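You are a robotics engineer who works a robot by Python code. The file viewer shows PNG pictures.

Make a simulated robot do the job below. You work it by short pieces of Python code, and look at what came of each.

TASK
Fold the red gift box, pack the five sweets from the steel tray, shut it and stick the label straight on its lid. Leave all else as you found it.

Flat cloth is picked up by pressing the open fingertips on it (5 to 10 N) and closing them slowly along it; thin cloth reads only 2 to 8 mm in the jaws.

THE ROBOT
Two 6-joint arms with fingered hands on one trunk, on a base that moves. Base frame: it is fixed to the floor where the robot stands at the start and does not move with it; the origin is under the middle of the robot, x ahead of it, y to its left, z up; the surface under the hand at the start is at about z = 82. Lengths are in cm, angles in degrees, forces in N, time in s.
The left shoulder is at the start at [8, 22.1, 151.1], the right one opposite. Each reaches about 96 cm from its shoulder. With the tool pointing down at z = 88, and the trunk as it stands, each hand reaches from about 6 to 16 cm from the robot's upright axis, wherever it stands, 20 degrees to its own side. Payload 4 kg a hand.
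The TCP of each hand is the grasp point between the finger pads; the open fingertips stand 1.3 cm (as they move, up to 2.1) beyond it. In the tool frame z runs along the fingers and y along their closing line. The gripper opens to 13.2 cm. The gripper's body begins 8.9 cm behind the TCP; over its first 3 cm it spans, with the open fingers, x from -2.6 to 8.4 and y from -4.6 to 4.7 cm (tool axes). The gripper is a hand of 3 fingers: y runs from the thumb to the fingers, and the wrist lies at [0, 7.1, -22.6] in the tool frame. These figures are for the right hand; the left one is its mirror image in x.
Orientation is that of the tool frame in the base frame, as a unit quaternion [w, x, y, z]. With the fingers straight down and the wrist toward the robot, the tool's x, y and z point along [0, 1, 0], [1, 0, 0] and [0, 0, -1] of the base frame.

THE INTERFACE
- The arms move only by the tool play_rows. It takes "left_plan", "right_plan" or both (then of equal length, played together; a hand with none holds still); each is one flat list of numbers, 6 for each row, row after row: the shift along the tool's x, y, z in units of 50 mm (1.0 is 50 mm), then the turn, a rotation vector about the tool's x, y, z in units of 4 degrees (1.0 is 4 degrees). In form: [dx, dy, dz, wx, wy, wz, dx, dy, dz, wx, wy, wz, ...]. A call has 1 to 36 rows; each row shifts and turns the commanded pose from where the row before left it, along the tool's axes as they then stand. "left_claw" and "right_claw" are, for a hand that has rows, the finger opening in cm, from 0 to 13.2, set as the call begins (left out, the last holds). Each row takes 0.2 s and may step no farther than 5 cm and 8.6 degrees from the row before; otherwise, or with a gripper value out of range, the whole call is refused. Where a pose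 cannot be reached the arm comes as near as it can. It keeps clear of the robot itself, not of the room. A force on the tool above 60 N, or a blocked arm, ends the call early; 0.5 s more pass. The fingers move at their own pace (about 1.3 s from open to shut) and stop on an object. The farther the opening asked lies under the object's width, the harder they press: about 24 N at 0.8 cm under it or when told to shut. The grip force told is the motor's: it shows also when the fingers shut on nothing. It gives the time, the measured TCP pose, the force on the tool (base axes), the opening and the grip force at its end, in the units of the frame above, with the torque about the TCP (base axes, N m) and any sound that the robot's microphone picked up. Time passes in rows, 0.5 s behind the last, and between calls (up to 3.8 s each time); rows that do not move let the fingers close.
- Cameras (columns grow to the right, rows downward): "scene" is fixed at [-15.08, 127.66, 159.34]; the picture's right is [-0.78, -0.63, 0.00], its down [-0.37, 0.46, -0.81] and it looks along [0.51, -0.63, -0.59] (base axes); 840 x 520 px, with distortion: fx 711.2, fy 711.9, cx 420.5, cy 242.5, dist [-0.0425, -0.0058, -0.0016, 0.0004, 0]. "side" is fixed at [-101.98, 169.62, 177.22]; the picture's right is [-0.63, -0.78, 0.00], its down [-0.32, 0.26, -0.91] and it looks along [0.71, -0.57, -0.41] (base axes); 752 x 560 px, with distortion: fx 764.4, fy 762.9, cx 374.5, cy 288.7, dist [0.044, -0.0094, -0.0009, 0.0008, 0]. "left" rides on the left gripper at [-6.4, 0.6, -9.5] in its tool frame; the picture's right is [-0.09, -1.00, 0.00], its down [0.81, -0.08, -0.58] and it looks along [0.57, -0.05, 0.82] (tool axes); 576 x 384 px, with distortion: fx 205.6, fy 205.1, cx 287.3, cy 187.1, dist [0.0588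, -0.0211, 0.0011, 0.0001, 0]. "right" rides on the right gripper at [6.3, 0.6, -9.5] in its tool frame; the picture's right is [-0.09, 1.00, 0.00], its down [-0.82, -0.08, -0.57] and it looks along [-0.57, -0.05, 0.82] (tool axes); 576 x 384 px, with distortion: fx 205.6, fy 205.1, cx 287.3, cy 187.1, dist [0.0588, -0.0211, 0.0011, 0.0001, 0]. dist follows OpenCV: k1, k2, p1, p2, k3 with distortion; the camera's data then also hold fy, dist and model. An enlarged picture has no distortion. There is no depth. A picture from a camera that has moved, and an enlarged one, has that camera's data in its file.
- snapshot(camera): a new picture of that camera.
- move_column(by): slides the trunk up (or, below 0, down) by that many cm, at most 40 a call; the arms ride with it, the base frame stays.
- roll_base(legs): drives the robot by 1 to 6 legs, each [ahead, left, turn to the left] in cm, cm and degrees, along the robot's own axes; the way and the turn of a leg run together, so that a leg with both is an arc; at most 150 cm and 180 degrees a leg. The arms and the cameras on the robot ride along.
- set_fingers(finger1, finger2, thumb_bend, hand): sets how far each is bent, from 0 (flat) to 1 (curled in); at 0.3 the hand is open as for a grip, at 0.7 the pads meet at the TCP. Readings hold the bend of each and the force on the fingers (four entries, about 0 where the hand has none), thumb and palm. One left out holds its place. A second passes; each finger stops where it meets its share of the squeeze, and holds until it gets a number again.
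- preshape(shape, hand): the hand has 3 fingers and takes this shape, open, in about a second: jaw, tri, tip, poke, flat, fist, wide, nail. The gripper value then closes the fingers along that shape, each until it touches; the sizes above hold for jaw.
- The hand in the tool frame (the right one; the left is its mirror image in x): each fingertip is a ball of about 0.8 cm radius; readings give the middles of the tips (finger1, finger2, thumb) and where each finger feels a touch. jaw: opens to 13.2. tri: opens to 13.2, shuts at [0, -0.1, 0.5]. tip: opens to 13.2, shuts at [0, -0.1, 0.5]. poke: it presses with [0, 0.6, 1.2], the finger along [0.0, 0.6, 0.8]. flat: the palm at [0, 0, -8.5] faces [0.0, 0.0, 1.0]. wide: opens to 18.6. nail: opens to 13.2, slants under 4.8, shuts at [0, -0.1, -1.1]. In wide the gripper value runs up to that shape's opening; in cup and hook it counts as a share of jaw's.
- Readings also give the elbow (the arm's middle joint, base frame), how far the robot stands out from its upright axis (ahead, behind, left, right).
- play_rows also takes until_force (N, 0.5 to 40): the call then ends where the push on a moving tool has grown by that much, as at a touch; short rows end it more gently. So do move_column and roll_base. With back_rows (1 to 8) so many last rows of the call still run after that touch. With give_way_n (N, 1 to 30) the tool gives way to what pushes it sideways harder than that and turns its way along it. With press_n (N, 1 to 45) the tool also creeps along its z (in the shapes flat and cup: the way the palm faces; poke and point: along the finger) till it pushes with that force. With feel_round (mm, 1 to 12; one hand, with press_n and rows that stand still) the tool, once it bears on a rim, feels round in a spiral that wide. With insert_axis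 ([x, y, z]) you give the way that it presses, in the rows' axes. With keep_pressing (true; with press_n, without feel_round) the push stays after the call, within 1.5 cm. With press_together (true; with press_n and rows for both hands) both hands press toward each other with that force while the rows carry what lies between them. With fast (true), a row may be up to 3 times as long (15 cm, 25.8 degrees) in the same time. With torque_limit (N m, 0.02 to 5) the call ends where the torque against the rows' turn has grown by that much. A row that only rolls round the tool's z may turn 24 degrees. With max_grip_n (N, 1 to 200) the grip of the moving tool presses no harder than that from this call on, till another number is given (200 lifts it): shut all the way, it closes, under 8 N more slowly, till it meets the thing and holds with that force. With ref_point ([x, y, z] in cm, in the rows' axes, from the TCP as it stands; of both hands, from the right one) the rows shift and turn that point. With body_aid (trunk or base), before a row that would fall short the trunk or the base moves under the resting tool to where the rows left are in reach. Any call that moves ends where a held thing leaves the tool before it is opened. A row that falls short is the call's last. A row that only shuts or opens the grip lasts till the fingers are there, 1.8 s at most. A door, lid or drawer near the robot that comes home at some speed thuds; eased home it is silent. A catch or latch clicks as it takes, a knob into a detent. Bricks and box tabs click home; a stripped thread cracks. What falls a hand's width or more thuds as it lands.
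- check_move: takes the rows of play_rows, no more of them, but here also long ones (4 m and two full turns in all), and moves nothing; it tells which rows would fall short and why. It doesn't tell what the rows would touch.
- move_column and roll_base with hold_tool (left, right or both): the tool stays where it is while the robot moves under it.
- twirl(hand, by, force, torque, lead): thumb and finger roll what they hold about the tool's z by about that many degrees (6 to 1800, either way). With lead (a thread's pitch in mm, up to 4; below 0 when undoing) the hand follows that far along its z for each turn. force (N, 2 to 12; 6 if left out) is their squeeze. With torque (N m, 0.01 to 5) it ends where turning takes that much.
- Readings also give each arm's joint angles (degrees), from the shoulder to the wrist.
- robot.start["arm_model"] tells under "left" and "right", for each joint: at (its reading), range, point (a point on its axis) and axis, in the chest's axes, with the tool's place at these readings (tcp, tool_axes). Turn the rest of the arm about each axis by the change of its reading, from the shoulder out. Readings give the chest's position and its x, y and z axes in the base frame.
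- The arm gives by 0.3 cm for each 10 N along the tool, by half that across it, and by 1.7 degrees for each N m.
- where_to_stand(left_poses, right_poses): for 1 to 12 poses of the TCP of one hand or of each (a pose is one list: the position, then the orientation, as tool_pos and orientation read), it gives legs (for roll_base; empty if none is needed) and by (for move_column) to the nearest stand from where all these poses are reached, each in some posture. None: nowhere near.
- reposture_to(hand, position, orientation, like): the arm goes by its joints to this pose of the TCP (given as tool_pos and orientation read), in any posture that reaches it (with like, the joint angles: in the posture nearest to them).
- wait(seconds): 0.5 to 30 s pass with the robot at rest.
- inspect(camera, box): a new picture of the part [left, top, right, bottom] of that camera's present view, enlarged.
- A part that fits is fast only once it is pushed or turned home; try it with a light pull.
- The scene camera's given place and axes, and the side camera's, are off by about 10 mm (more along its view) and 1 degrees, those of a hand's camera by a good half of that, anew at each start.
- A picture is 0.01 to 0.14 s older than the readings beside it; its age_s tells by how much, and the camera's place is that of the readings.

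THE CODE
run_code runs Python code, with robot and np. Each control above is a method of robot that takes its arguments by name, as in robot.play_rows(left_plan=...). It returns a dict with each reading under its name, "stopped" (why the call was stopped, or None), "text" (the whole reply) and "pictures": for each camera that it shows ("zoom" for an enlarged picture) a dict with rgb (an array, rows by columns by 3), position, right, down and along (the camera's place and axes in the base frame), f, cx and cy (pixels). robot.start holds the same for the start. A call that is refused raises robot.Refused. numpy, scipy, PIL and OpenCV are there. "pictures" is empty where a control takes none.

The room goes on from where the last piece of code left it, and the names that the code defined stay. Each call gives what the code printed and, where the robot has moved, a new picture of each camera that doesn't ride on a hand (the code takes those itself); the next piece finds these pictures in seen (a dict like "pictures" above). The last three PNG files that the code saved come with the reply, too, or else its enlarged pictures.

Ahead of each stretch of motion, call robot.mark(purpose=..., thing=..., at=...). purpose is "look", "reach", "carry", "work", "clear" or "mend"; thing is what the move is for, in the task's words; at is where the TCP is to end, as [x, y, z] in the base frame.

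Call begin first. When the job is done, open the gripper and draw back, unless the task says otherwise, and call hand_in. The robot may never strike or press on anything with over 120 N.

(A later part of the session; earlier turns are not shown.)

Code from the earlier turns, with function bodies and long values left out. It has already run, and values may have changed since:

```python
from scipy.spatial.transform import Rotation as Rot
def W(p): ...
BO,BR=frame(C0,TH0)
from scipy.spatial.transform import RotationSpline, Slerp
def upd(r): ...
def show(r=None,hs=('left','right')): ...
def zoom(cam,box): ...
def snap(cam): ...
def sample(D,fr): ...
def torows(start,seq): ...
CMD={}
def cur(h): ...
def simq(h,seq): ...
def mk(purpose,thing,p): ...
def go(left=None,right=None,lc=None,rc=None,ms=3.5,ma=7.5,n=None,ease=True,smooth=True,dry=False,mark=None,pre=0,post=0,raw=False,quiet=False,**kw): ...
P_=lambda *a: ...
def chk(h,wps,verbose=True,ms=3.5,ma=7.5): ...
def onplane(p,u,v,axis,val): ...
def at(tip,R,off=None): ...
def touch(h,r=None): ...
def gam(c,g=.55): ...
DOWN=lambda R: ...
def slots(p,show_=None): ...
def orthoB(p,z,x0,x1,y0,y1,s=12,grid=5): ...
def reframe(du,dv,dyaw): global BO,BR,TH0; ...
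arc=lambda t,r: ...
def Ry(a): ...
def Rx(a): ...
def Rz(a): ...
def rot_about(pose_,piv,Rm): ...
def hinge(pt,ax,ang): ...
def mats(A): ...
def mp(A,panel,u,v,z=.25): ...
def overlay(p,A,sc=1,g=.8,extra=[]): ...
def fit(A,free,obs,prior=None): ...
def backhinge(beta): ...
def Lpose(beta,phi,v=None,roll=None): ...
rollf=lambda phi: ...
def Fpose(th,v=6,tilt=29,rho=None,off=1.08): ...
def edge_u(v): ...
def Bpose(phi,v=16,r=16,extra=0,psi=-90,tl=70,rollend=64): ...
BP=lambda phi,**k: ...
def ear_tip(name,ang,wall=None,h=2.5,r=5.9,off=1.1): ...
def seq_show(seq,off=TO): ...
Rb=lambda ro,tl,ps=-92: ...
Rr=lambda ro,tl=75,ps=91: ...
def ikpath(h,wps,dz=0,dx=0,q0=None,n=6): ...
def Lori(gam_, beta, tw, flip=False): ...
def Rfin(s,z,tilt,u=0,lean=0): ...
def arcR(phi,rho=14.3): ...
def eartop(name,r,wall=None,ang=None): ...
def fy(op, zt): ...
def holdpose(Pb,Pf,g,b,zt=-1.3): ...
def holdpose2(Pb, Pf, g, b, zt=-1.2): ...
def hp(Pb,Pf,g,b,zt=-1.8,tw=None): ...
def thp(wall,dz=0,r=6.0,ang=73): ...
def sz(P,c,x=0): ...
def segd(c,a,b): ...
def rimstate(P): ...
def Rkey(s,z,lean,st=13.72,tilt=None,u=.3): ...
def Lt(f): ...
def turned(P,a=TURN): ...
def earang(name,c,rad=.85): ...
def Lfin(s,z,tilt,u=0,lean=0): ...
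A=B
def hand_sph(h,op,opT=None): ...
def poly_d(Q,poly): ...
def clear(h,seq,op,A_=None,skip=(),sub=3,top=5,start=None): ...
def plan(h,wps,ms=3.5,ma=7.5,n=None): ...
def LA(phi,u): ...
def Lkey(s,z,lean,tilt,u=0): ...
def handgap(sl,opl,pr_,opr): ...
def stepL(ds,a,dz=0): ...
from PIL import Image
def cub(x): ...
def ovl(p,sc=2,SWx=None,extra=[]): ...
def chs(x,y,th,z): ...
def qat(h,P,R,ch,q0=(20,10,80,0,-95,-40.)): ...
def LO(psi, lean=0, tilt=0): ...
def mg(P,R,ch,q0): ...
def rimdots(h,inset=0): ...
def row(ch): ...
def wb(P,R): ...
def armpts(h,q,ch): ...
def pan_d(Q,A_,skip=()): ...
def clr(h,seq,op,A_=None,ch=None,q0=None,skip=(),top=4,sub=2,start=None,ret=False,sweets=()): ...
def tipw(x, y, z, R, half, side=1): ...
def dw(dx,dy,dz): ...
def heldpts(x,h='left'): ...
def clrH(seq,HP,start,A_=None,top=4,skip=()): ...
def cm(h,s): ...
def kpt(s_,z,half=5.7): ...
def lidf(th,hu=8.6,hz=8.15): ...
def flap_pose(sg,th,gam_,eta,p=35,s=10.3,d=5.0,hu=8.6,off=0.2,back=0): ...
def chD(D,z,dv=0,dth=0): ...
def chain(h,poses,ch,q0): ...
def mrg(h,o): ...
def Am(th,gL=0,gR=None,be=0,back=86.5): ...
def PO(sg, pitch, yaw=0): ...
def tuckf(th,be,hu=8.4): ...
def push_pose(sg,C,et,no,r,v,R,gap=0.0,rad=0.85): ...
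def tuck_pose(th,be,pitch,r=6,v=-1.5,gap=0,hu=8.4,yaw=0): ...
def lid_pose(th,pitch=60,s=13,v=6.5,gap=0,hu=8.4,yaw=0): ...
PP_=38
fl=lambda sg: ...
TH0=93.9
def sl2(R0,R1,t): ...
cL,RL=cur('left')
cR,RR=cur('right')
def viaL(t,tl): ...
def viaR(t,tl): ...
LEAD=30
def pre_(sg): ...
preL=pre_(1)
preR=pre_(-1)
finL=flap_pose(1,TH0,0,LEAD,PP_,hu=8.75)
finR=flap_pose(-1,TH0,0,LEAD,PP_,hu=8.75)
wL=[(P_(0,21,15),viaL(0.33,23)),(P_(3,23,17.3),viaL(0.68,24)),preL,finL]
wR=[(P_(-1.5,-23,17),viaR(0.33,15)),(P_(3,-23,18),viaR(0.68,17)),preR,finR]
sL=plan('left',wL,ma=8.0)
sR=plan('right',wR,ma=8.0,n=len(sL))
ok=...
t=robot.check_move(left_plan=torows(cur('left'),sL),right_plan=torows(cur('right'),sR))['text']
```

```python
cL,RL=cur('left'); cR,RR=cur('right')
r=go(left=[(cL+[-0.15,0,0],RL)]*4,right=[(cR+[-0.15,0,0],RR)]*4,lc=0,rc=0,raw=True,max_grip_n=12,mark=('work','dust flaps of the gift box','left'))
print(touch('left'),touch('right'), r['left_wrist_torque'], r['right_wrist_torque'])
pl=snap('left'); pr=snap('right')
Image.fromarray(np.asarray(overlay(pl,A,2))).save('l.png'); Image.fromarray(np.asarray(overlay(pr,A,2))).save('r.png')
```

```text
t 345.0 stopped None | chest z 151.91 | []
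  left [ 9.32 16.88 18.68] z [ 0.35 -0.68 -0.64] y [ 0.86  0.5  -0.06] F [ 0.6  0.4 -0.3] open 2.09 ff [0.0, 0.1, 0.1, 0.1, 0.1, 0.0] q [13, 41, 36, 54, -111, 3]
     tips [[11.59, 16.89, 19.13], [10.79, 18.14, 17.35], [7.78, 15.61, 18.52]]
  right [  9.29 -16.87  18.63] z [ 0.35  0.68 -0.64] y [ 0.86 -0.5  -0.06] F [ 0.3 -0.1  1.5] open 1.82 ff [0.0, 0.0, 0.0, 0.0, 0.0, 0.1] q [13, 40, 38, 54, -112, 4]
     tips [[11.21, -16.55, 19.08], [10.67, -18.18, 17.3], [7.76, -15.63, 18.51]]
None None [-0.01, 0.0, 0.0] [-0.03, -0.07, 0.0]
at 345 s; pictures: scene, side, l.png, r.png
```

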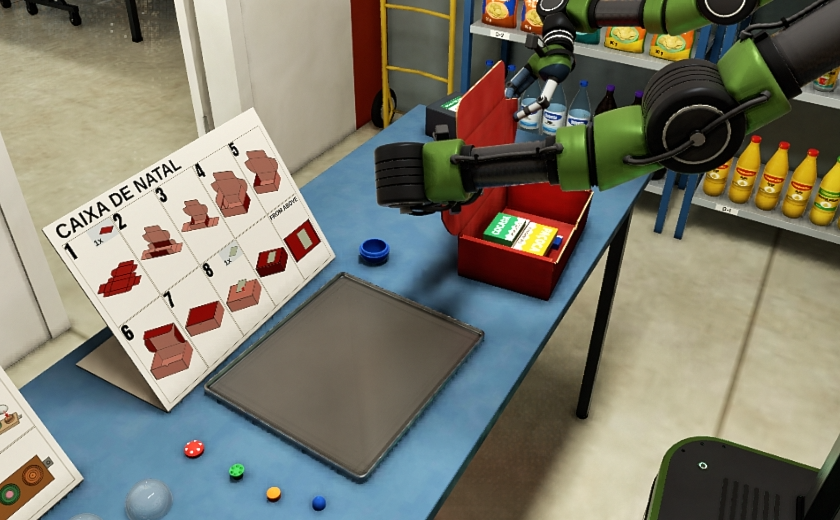

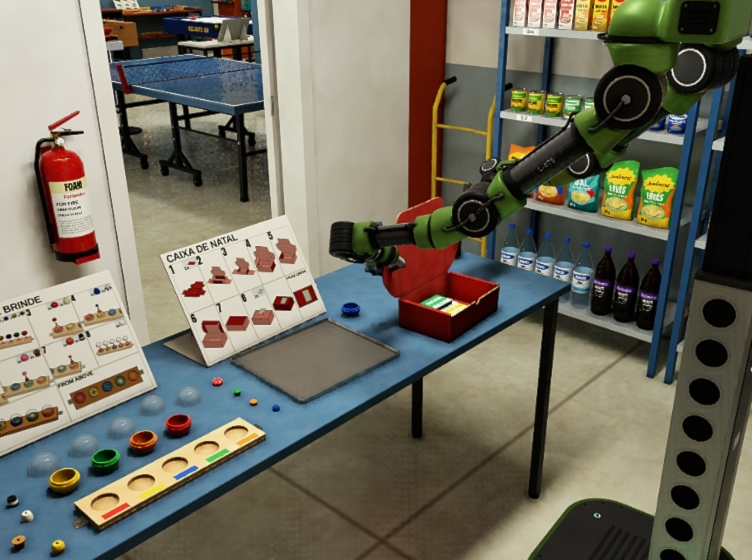

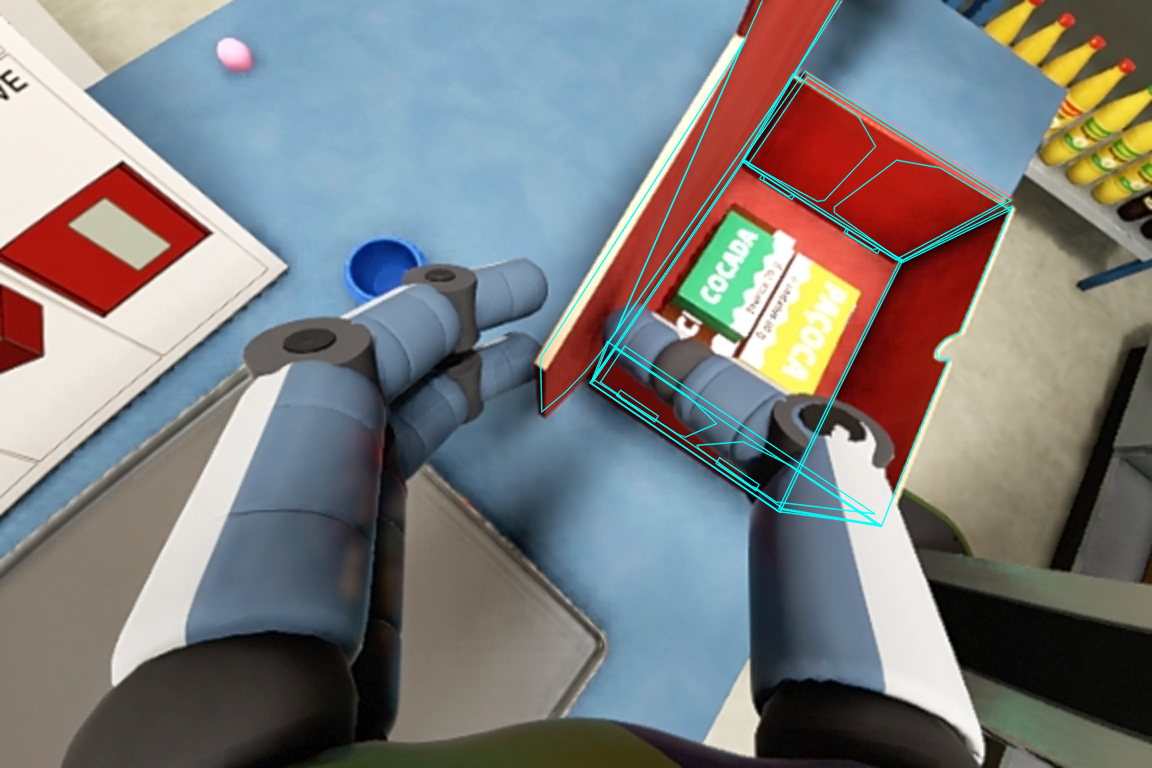

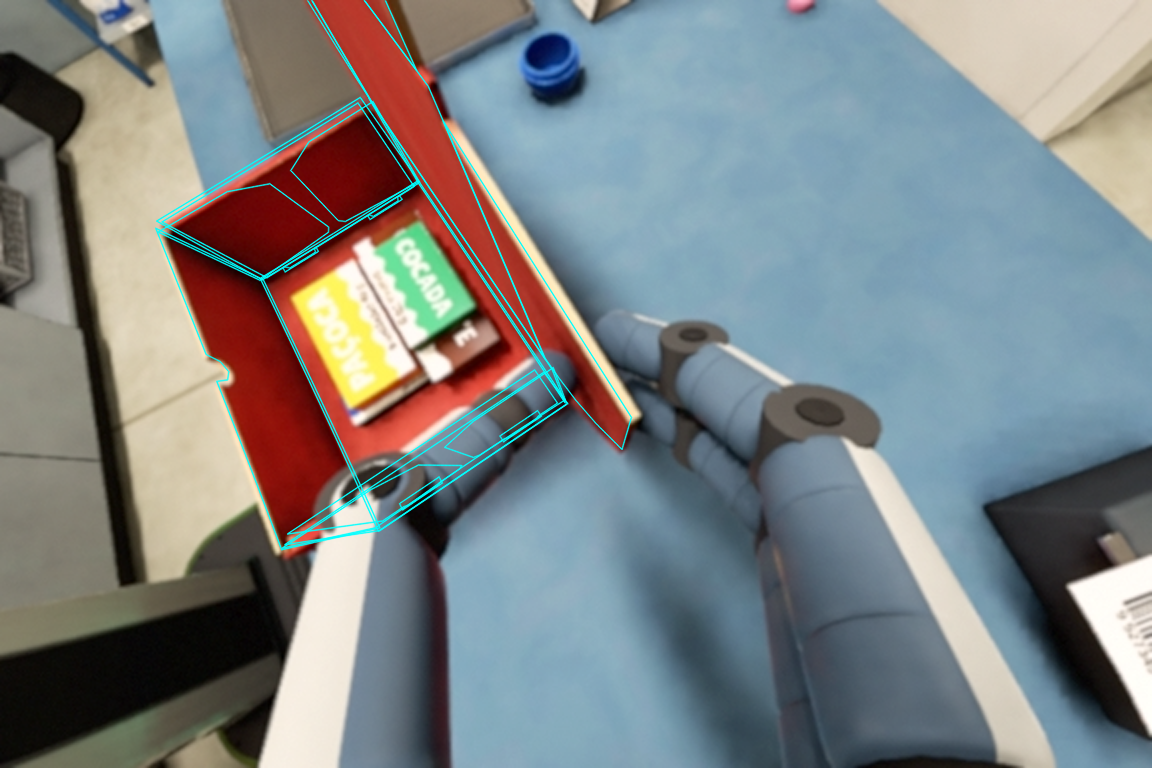

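```python
r=robot.wait(seconds=0.5); upd(r); show(r)
print(touch('left'),touch('right'), r['left_wrist_torque'], r['right_wrist_torque'], r['left_fingertips'], r['right_fingertips'])
pl=snap('left'); pr=snap('right')
Image.fromarray(np.asarray(overlay(pl,A,2))).save('l.png'); Image.fromarray(np.asarray(overlay(pr,A,2))).save('r.png')
```

```text
t 345.9 stopped None | chest z 151.9 | []
  left [ 9.34 16.89 18.67] z [ 0.35 -0.68 -0.64] y [ 0.86  0.5  -0.06] F [ 0.6 -0.5  0.6] open 0.35 ff [0.0, 0.8, 0.0, 0.1, 0.7, 0.0] q [13, 41, 36, 54, -111, 3]
     tips [[10.5, 16.18, 19.26], [10.26, 17.75, 17.23], [8.42, 16.03, 18.53]]
  right [  9.27 -16.82  18.6 ] z [ 0.35  0.68 -0.64] y [ 0.86 -0.5  -0.06] F [-1.1  1.1  0.1] open 0.28 ff [2.0, 3.7, 0.0, 0.0, 6.2, 0.0] q [13, 40, 38, 54, -112, 4]
     tips [[10.11, -16.14, 19.22], [9.95, -17.61, 17.32], [8.49, -15.98, 18.4]]
[None, ([9.53, 17.64, 17.43], [-0.73, -0.11, 0.2]), ([9.25, 16.06, 18.37], [0.83, 0.03, -0.16])] [([9.5, -16.05, 19.19], [-0.61, 0.09, -0.04]), ([9.38, -17.53, 17.36], [-0.56, 0.08, 0.04]), ([9.09, -16.08, 18.36], [0.6, -0.1, -0.04])] [0.0, 0.02, -0.01] [-0.01, -0.03, 0.05] [[-1.25, 0.62, 0.51], [1.23, 1.31, 0.66], [-0.02, -1.21, 0.36]] [[1.14, 0.35, 0.36], [-1.16, 1.05, 0.51], [0.01, -1.08, 0.42]]
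at 346 s; pictures: scene, side, l.png, r.png
```

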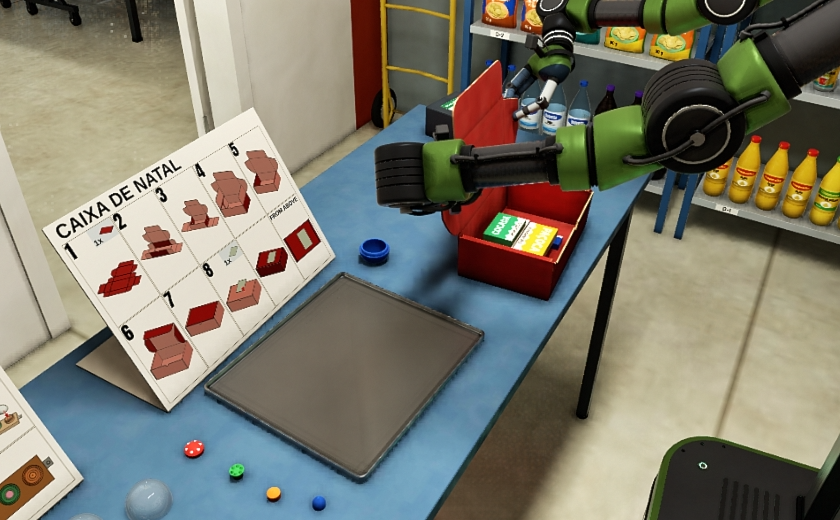

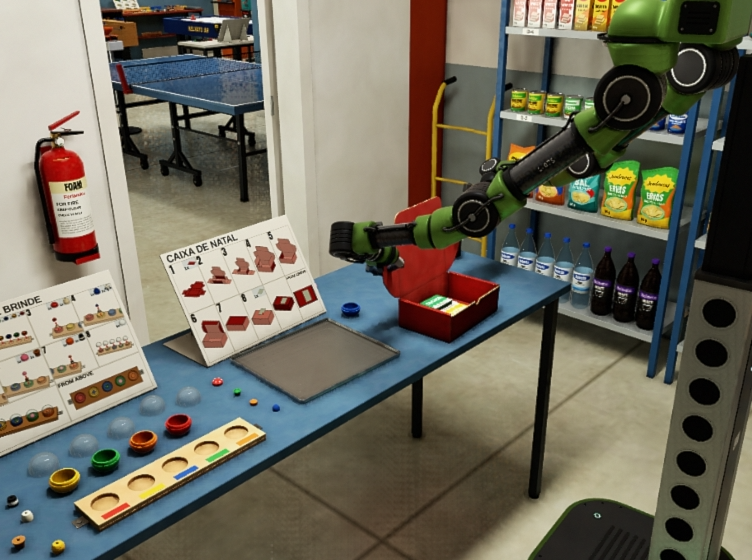

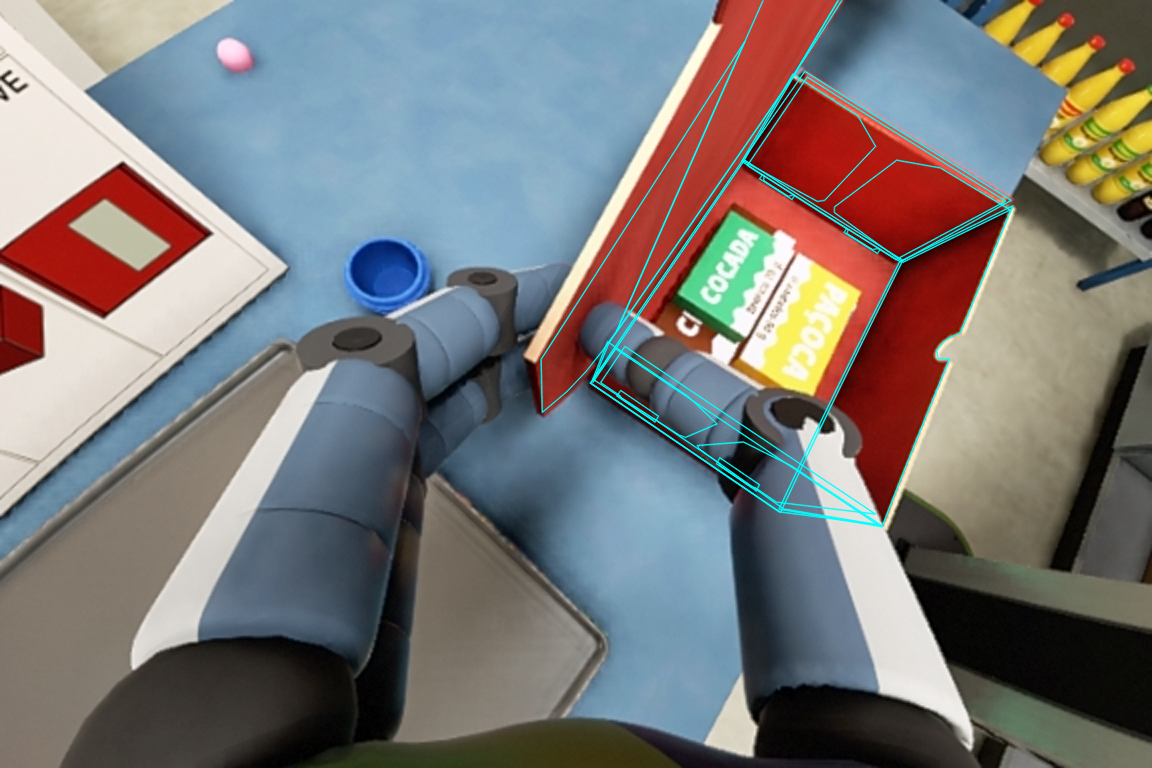

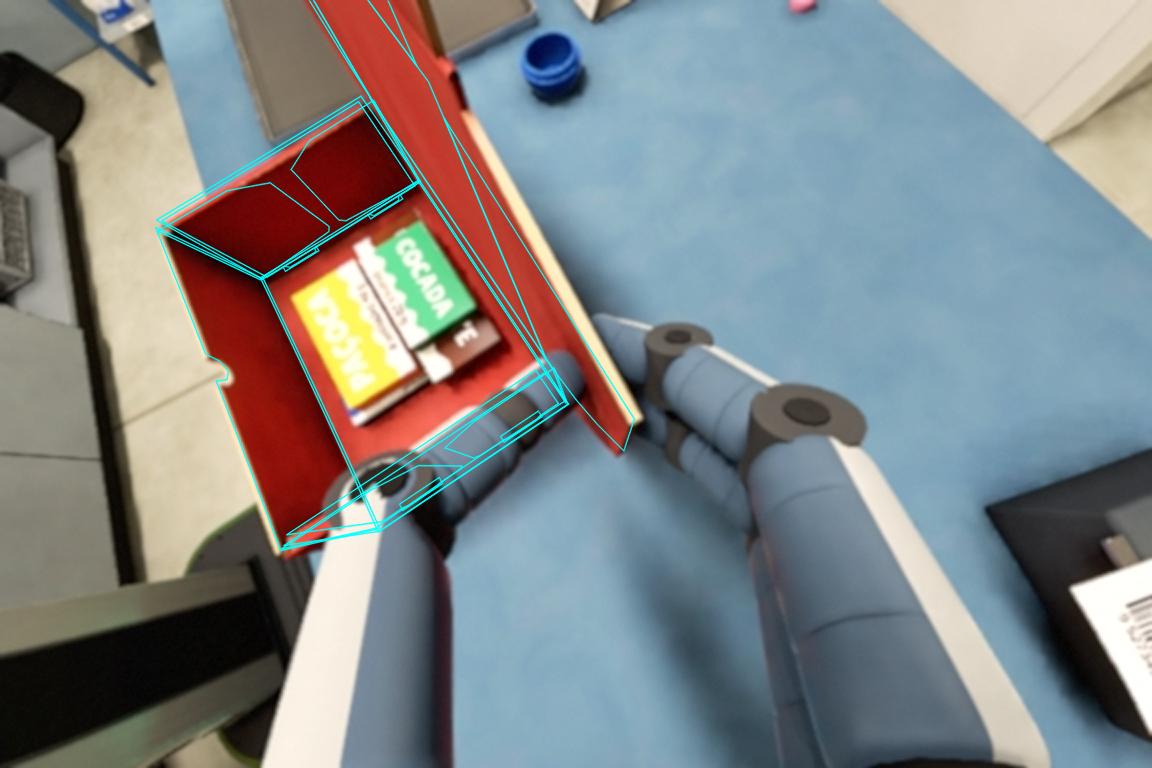

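```python
GS=[5,11,18,26,35,44,53,62,71,80,88,94,98,100]
def fseq(sg): return [flap_pose(sg,94.5,g,LEAD+(88-LEAD)*g/100,PP_,hu=8.65,d=4.95) for g in GS]
sL=fseq(1); sR=fseq(-1)
print(np.round(sL[0][0],2),np.round(cur('left')[0],2),np.round(sL[-1][0],2), handgap([sL[-1]],0.3,sR[-1],0.3))
t=robot.check_move(left_plan=torows(cur('left'),sL),right_plan=torows(cur('right'),sR))['text']; print(t[:100])
if t.startswith('every'):
    r=go(left=sL,right=sR,raw=True,mark=('work','dust flaps of the gift box','left'))
    print(touch('left'),touch('right'), r['left_wrist_torque'], r['right_wrist_torque'])
    A2=Am(94.5,100,back=85.7)
    pl=snap('left'); pr=snap('right')
    Image.fromarray(np.asarray(overlay(pl,A2,2))).save('l.png'); Image.fromarray(np.asarray(overlay(pr,A2,2))).save('r.png')
    p1=zoom('scene',[400,40,660,320]); Image.fromarray(np.asarray(overlay(p1,A2,1.6))).save('o1.png')
```

```text
[ 9.03 16.94 18.73] [ 9.32 17.01 18.7 ] [ 4.27 10.95 19.1 ] [(10.9, 'tprox', 'tprox')]
every row is in reach
left fingertips at the last pose, as now bent (base frame): [[37.9, 42.9, 101.
t 349.7 stopped None | chest z 151.89 | []
  left [ 4.05 11.1  19.12] z [ 0.74 -0.02 -0.67] y [ 0.03  1.   -0.01] F [ 0.2  3.9 -2.8] open 0.14 ff [8.9, 4.4, 0.0, 0.1, 9.7, 0.1] q [-5, 1, 98, 46, -59, 65]
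     tips [[5.21, 11.88, 19.62], [3.62, 11.76, 18.0], [4.34, 10.27, 18.88]]
  right [  4.19 -11.03  19.42] z [ 0.74  0.03 -0.67] y [ 0.03 -1.   -0.01] F [ 0.8 -3.8  2.8] open 0.25 ff [10.4, 2.6, 0.0, 0.0, 9.2, 0.1] q [-5, 1, 99, 45, -59, 66]
     tips [[5.32, -11.52, 19.99], [3.77, -11.62, 18.36], [4.37, -10.06, 19.25]]
[([5.25, 11.4, 19.76], [0.04, -0.48, 0.15]), ([3.74, 11.15, 17.97], [0.12, -0.6, -0.02]), ([4.25, 10.97, 18.86], [-0.09, 0.7, -0.02])] [([5.34, -11.14, 20.02], [0.02, 0.38, 0.03]), ([3.79, -11.03, 18.32], [0.02, 0.59, -0.04]), ([4.49, -10.81, 19.18], [0.12, -0.75, -0.07])] [-0.01, 0.0, 0.13] [0.04, -0.01, -0.12]
at 350 s; pictures: scene, side, l.png, r.png, o1.png
```

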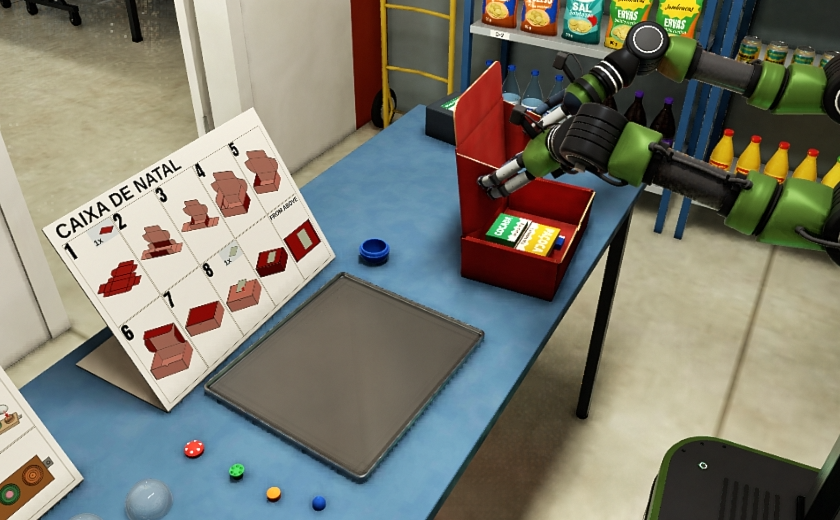

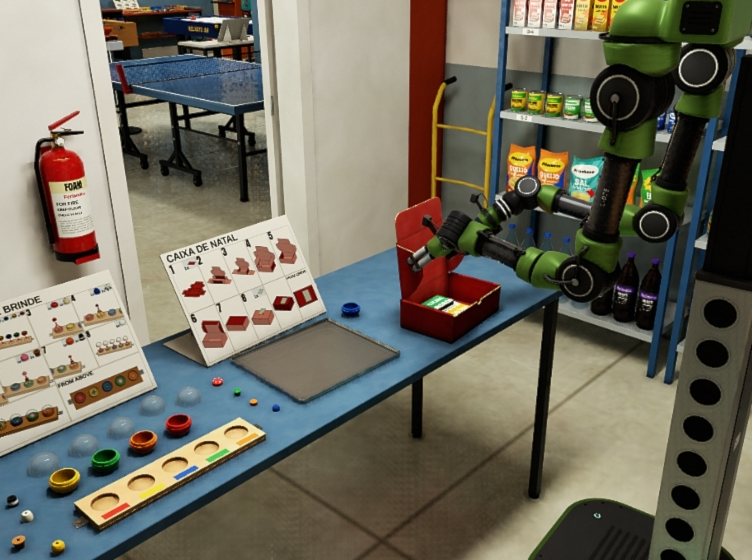

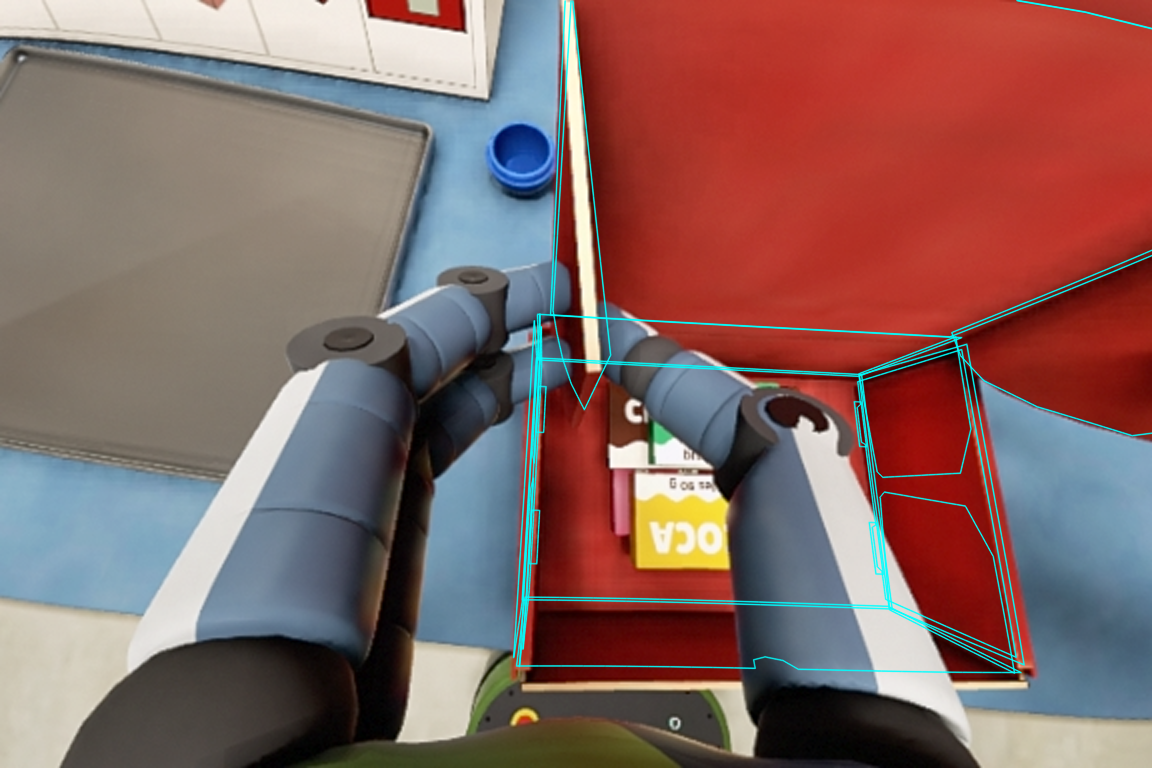

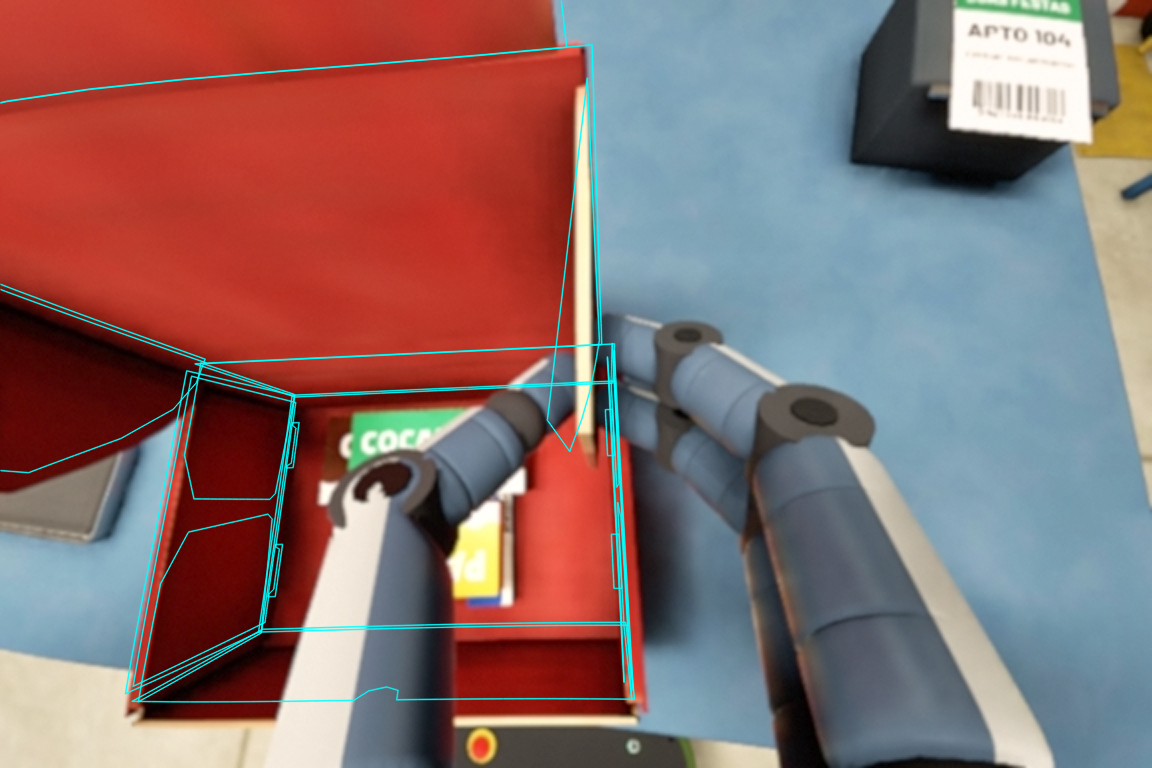

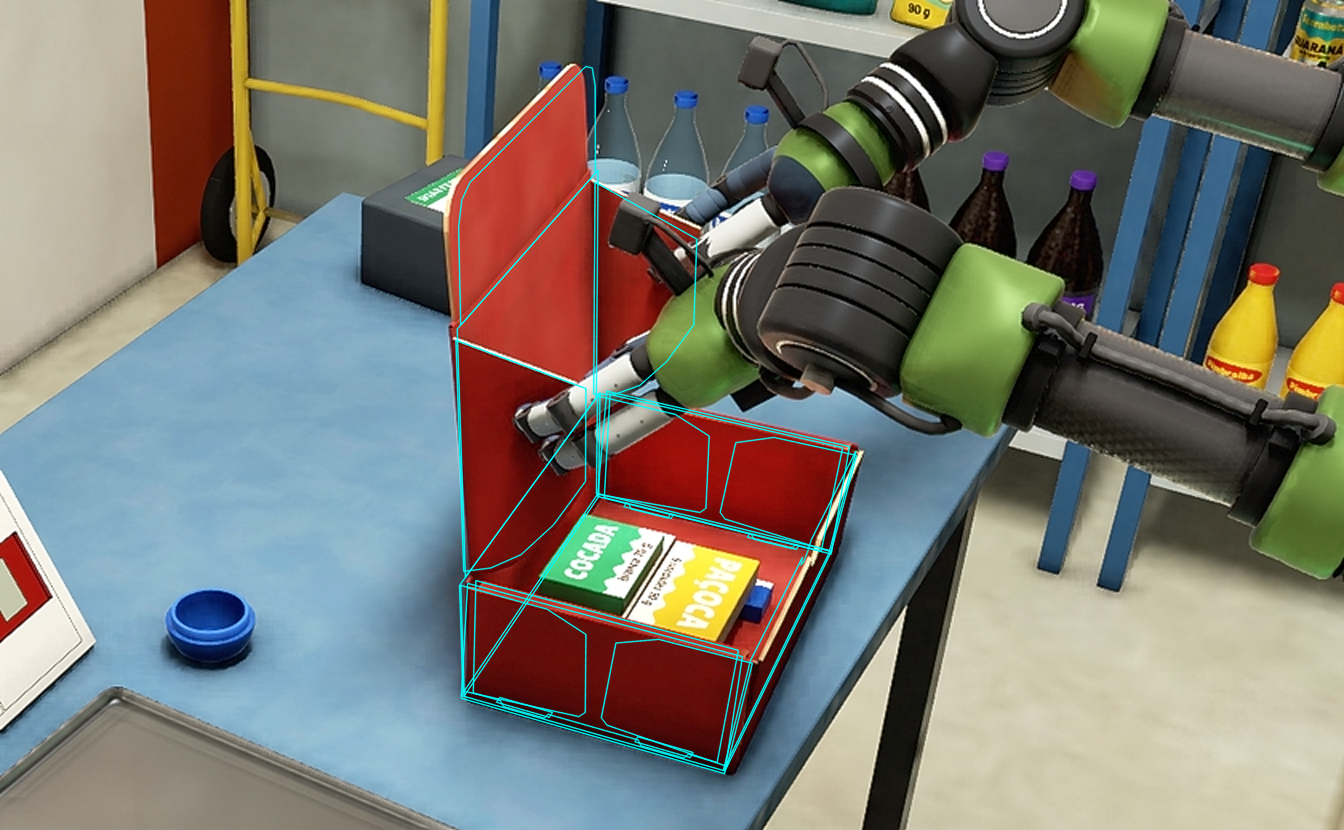

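```python
obs=[(pl,2,522,682,'front',-16.2,12.33),(pl,2,1027,682,'front',-16.2,-12.33),(pl,2,599,371,'dustL',29,18.7),(pl,2,580,428,'dustL',23.2,18.7),
(pr,2,138,719,'front',-16.2,12.33),(pr,2,637,715,'front',-16.2,-12.33),(pr,2,578,436,'dustR',29,-18.7),(pr,2,590,467,'dustR',23.2,-18.7),(pr,2,586,47,'lid',32.15,-11.6),
(p1,1.6,733,776,'base',-8.15,12.5),(p1,1.6,466,700,'base',8.15,12.5),(p1,1.6,456,326,'lid',32.15,11.6),(p1,1.6,590,178,'lid',32.15,-11.6)]
A2=fit(Am(94.5,100,back=85.7),['u','v','yaw','lid','dustL','dustR','front'],obs)
pz=zoom('left',[235,120,335,230]); Image.fromarray(np.asarray(overlay(pz,A2,2))).save('lz.png')
pz2=zoom('right',[260,130,360,240]); Image.fromarray(np.asarray(overlay(pz2,A2,2))).save('rz.png')
p2=zoom('side',[385,185,515,345]); Image.fromarray(np.asarray(overlay(p2,A2,1.8))).save('o2.png')
```

```text
{'u': -0.48, 'v': -0.05, 'yaw': 0.49, 'lid': -1.33, 'dustL': 98.5, 'dustR': 94.65, 'front': 85.34} res mm [2.2 1.6 0.7 2.3 3.4 1.4 1.8 2.5 0.7 2.2 2.4 3.2 6.6]
at 350 s; pictures: lz.png, rz.png, o2.png
```

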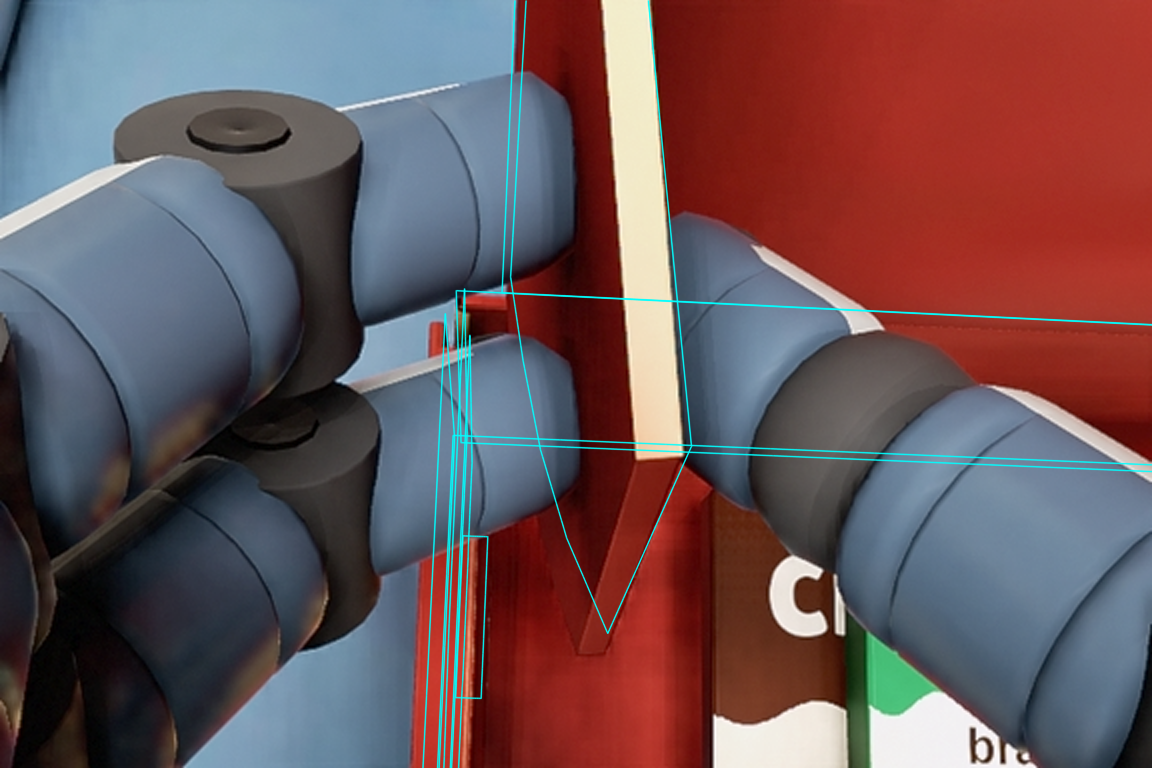

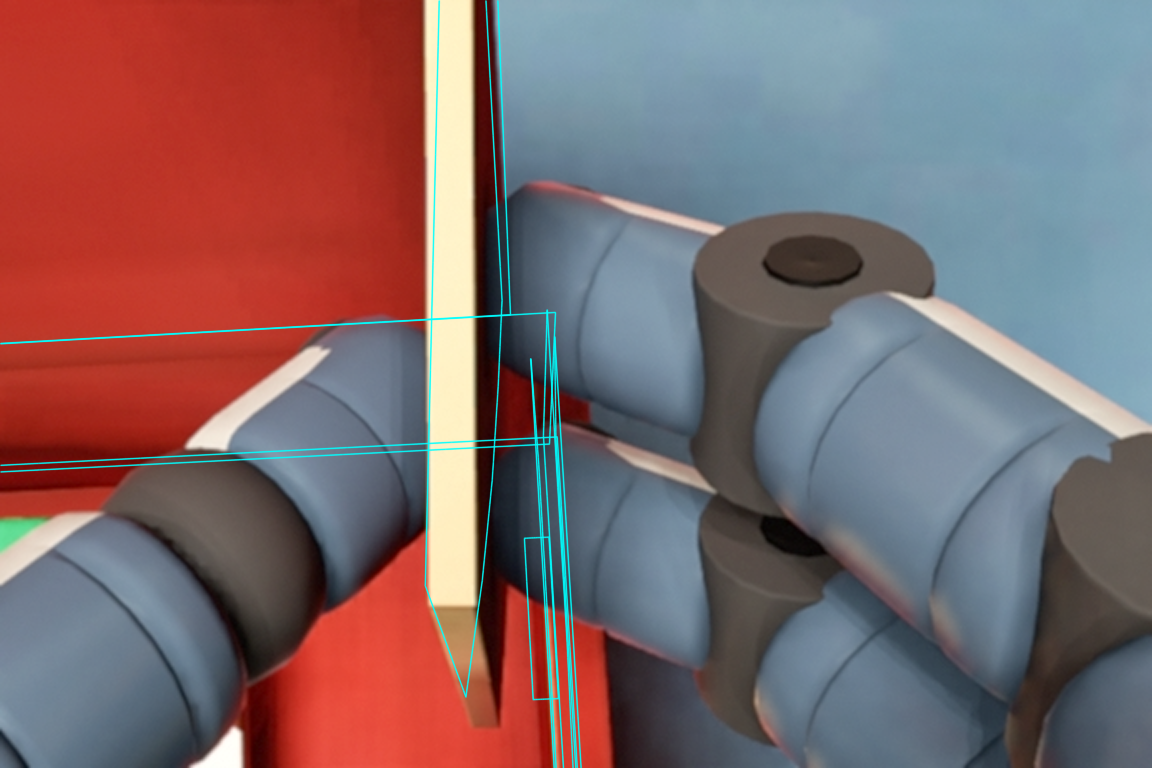

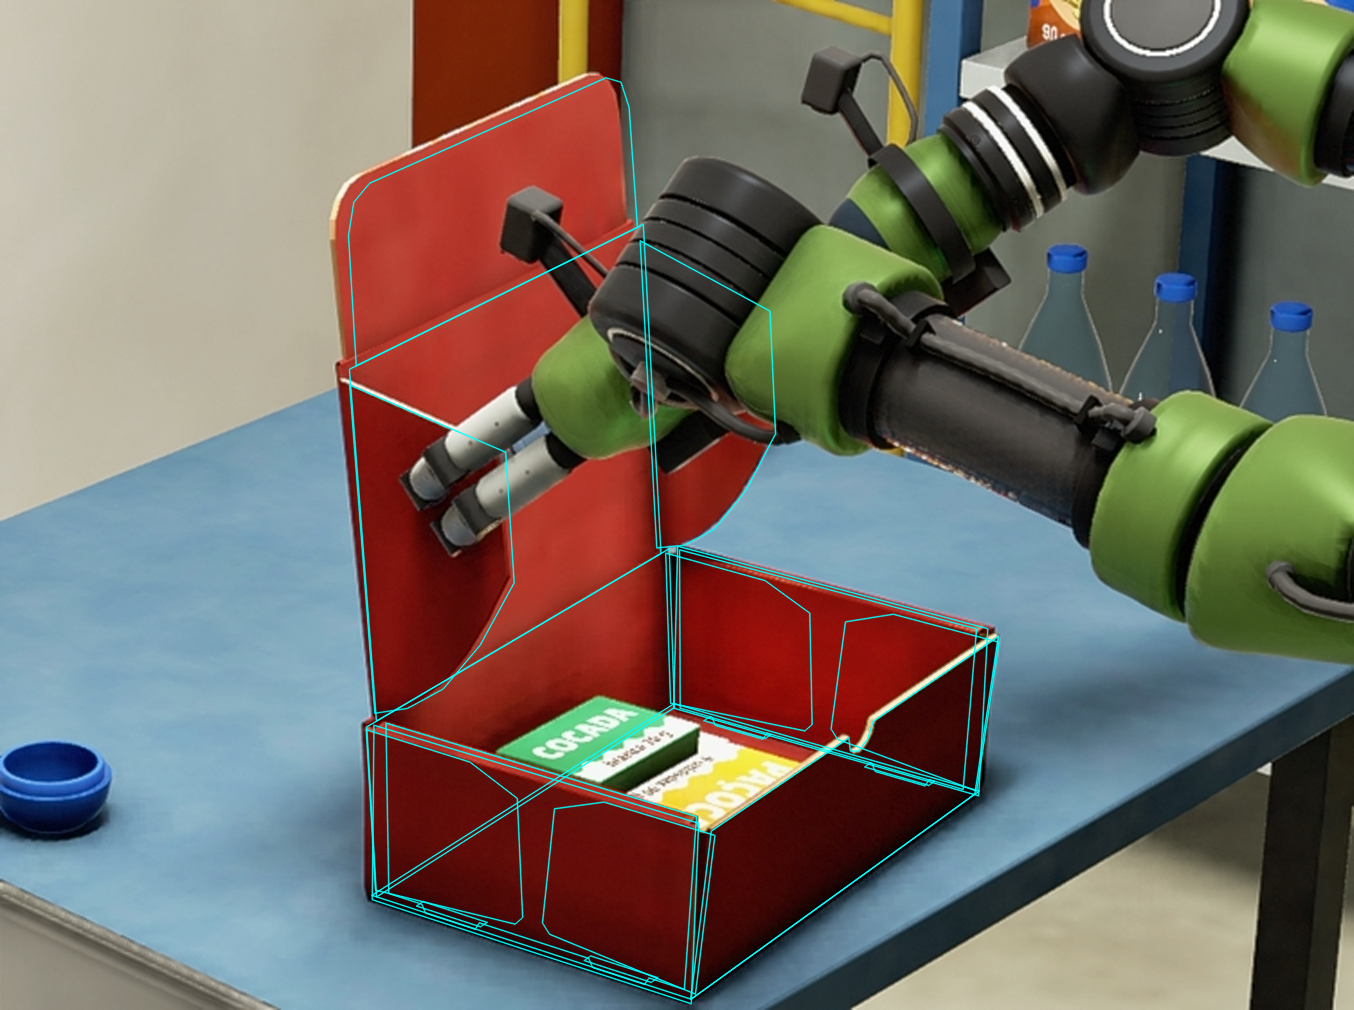

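```python
def refr(du,dv,dy):
    keep={h:(W(CMD[h][0]),BR@CMD[h][1]) for h in CMD}
    reframe(du,dv,dy); CMD.clear()
    for h,(P,R) in keep.items(): CMD[h]=wb(P,R)
refr(-0.48,-0.05,0.45); HB=np.degrees(np.arctan2(BR[1,0],BR[0,0]))
A.update(u=0,v=0,yaw=0,front=85.4)
def swing(pose_,a,h0=8.7,dh=0,dz=0):
    p,R=pose_; piv=np.array([h0,0,8.15]); M=Ry(-a)
    return (piv+M@(p+[0,0,dz]-piv)+[dh,0,0], M@R)
cL=cur('left'); cR=cur('right'); print(np.round(cL[0],2),np.round(cR[0],2))
AS=[2,6,11,16,21,26,31,36,40,43,44.5]
sL=[swing(cL,a,dh=-0.35*min(1,a/20),dz=-0.15) for a in AS]; sR=[swing(cR,a,dh=-0.35*min(1,a/20),dz=0.05) for a in AS]
for h,s in (('left',sL),('right',sR)):
    m,e,b,qs=clr(h,s,0.3,A_=Am(52,97),start=cur(h),ret=True,top=3,skip=('lid','tuck','dustL','dustR')); print(h,round(m),e,b,qs[-1].round(), np.abs(np.diff(qs[1::2],axis=0)).max(0).round())
t=robot.check_move(left_plan=torows(cur('left'),sL),right_plan=torows(cur('right'),sR))['text']; print(t[:100])
if t.startswith('every'):
    r=go(left=sL,right=sR,raw=True,mark=('work','lid of the gift box','left'))
    print(touch('left'),touch('right'), r['left_wrist_torque'], r['right_wrist_torque'])
    A2=Am(52,97,back=88)
    pl=snap('left'); pr=snap('right')
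    Image.fromarray(np.asarray(overlay(pr,A2,2))).save('r.png')
    p1=zoom('scene',[430,80,660,320]); Image.fromarray(np.asarray(overlay(p1,A2,1.6))).save('o1.png')
    p2=zoom('side',[385,200,525,350]); Image.fromarray(np.asarray(overlay(p2,A2,1.8))).save('o2.png')
```

```text
[-1.99 11.82 19.1 ] [ 9.91 -6.57 19.1 ]
left 17 0.0014192924503611127 [('feL', (-0.9, 'ftip', 9.0)), ('outL', (-0.8, 'ftip', 10.5)), ('inL', (-0.5, 'ftip', 10.5))] [  4.   8.  37. 126. -74. -36.] [ 2.  4. 10. 11.  6. 13.]
right 11 0.009830861759825097 [('outR', (5.0, 'body', 10.5)), ('front', (5.1, 'body', 10.5)), ('inR', (5.1, 'body', 10.5))] [-26. -12.  89.  41.  -6.  32.] [3. 3. 3. 3. 7. 5.]
every row is in reach
left fingertips at the last pose, as now bent (base frame): [[32.9, 44.9, 91.2
t 352.5 stopped None | chest z 151.87 | []
  left [-7.07 11.8  10.06] z [ 0.92  0.38 -0.01] y [-0.36  0.86 -0.35] F [-7.3  3.2 36.2] open 0.11 ff [5.2, 48.7, 0.1, 0.0, 14.3, 0.0] q [4, 6, 43, 125, -73, -35]
     tips [[-7.05, 12.94, 10.92], [-6.74, 12.03, 8.71], [-6.32, 11.21, 10.27]]
  right [ 1.27 -6.67 17.57] z [ 0.91  0.42 -0.05] y [ 0.41 -0.83  0.39] F [ 6.2 -0.9  4.1] open 0.25 ff [11.3, 1.8, 0.0, 0.0, 8.9, 0.0] q [-26, -12, 90, 40, -6, 33]
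     tips [[2.06, -6.74, 18.99], [1.89, -7.37, 16.6], [1.12, -5.76, 17.19]]
[([-6.81, 12.45, 11.21], [0.24, -0.5, 0.3]), ([-7.16, 12.18, 8.32], [-0.42, 0.15, -0.4]), ([-6.72, 11.69, 10.15], [-0.4, 0.48, -0.12])] [([1.85, -6.2, 18.92], [-0.21, 0.54, -0.07]), ([1.57, -6.79, 16.5], [-0.32, 0.58, -0.1]), ([1.46, -6.33, 17.22], [0.33, -0.57, 0.02])] [0.41, 0.03, 0.01] [0.16, -0.03, -0.08]
at 352 s; pictures: scene, side, r.png, o1.png, o2.png
```

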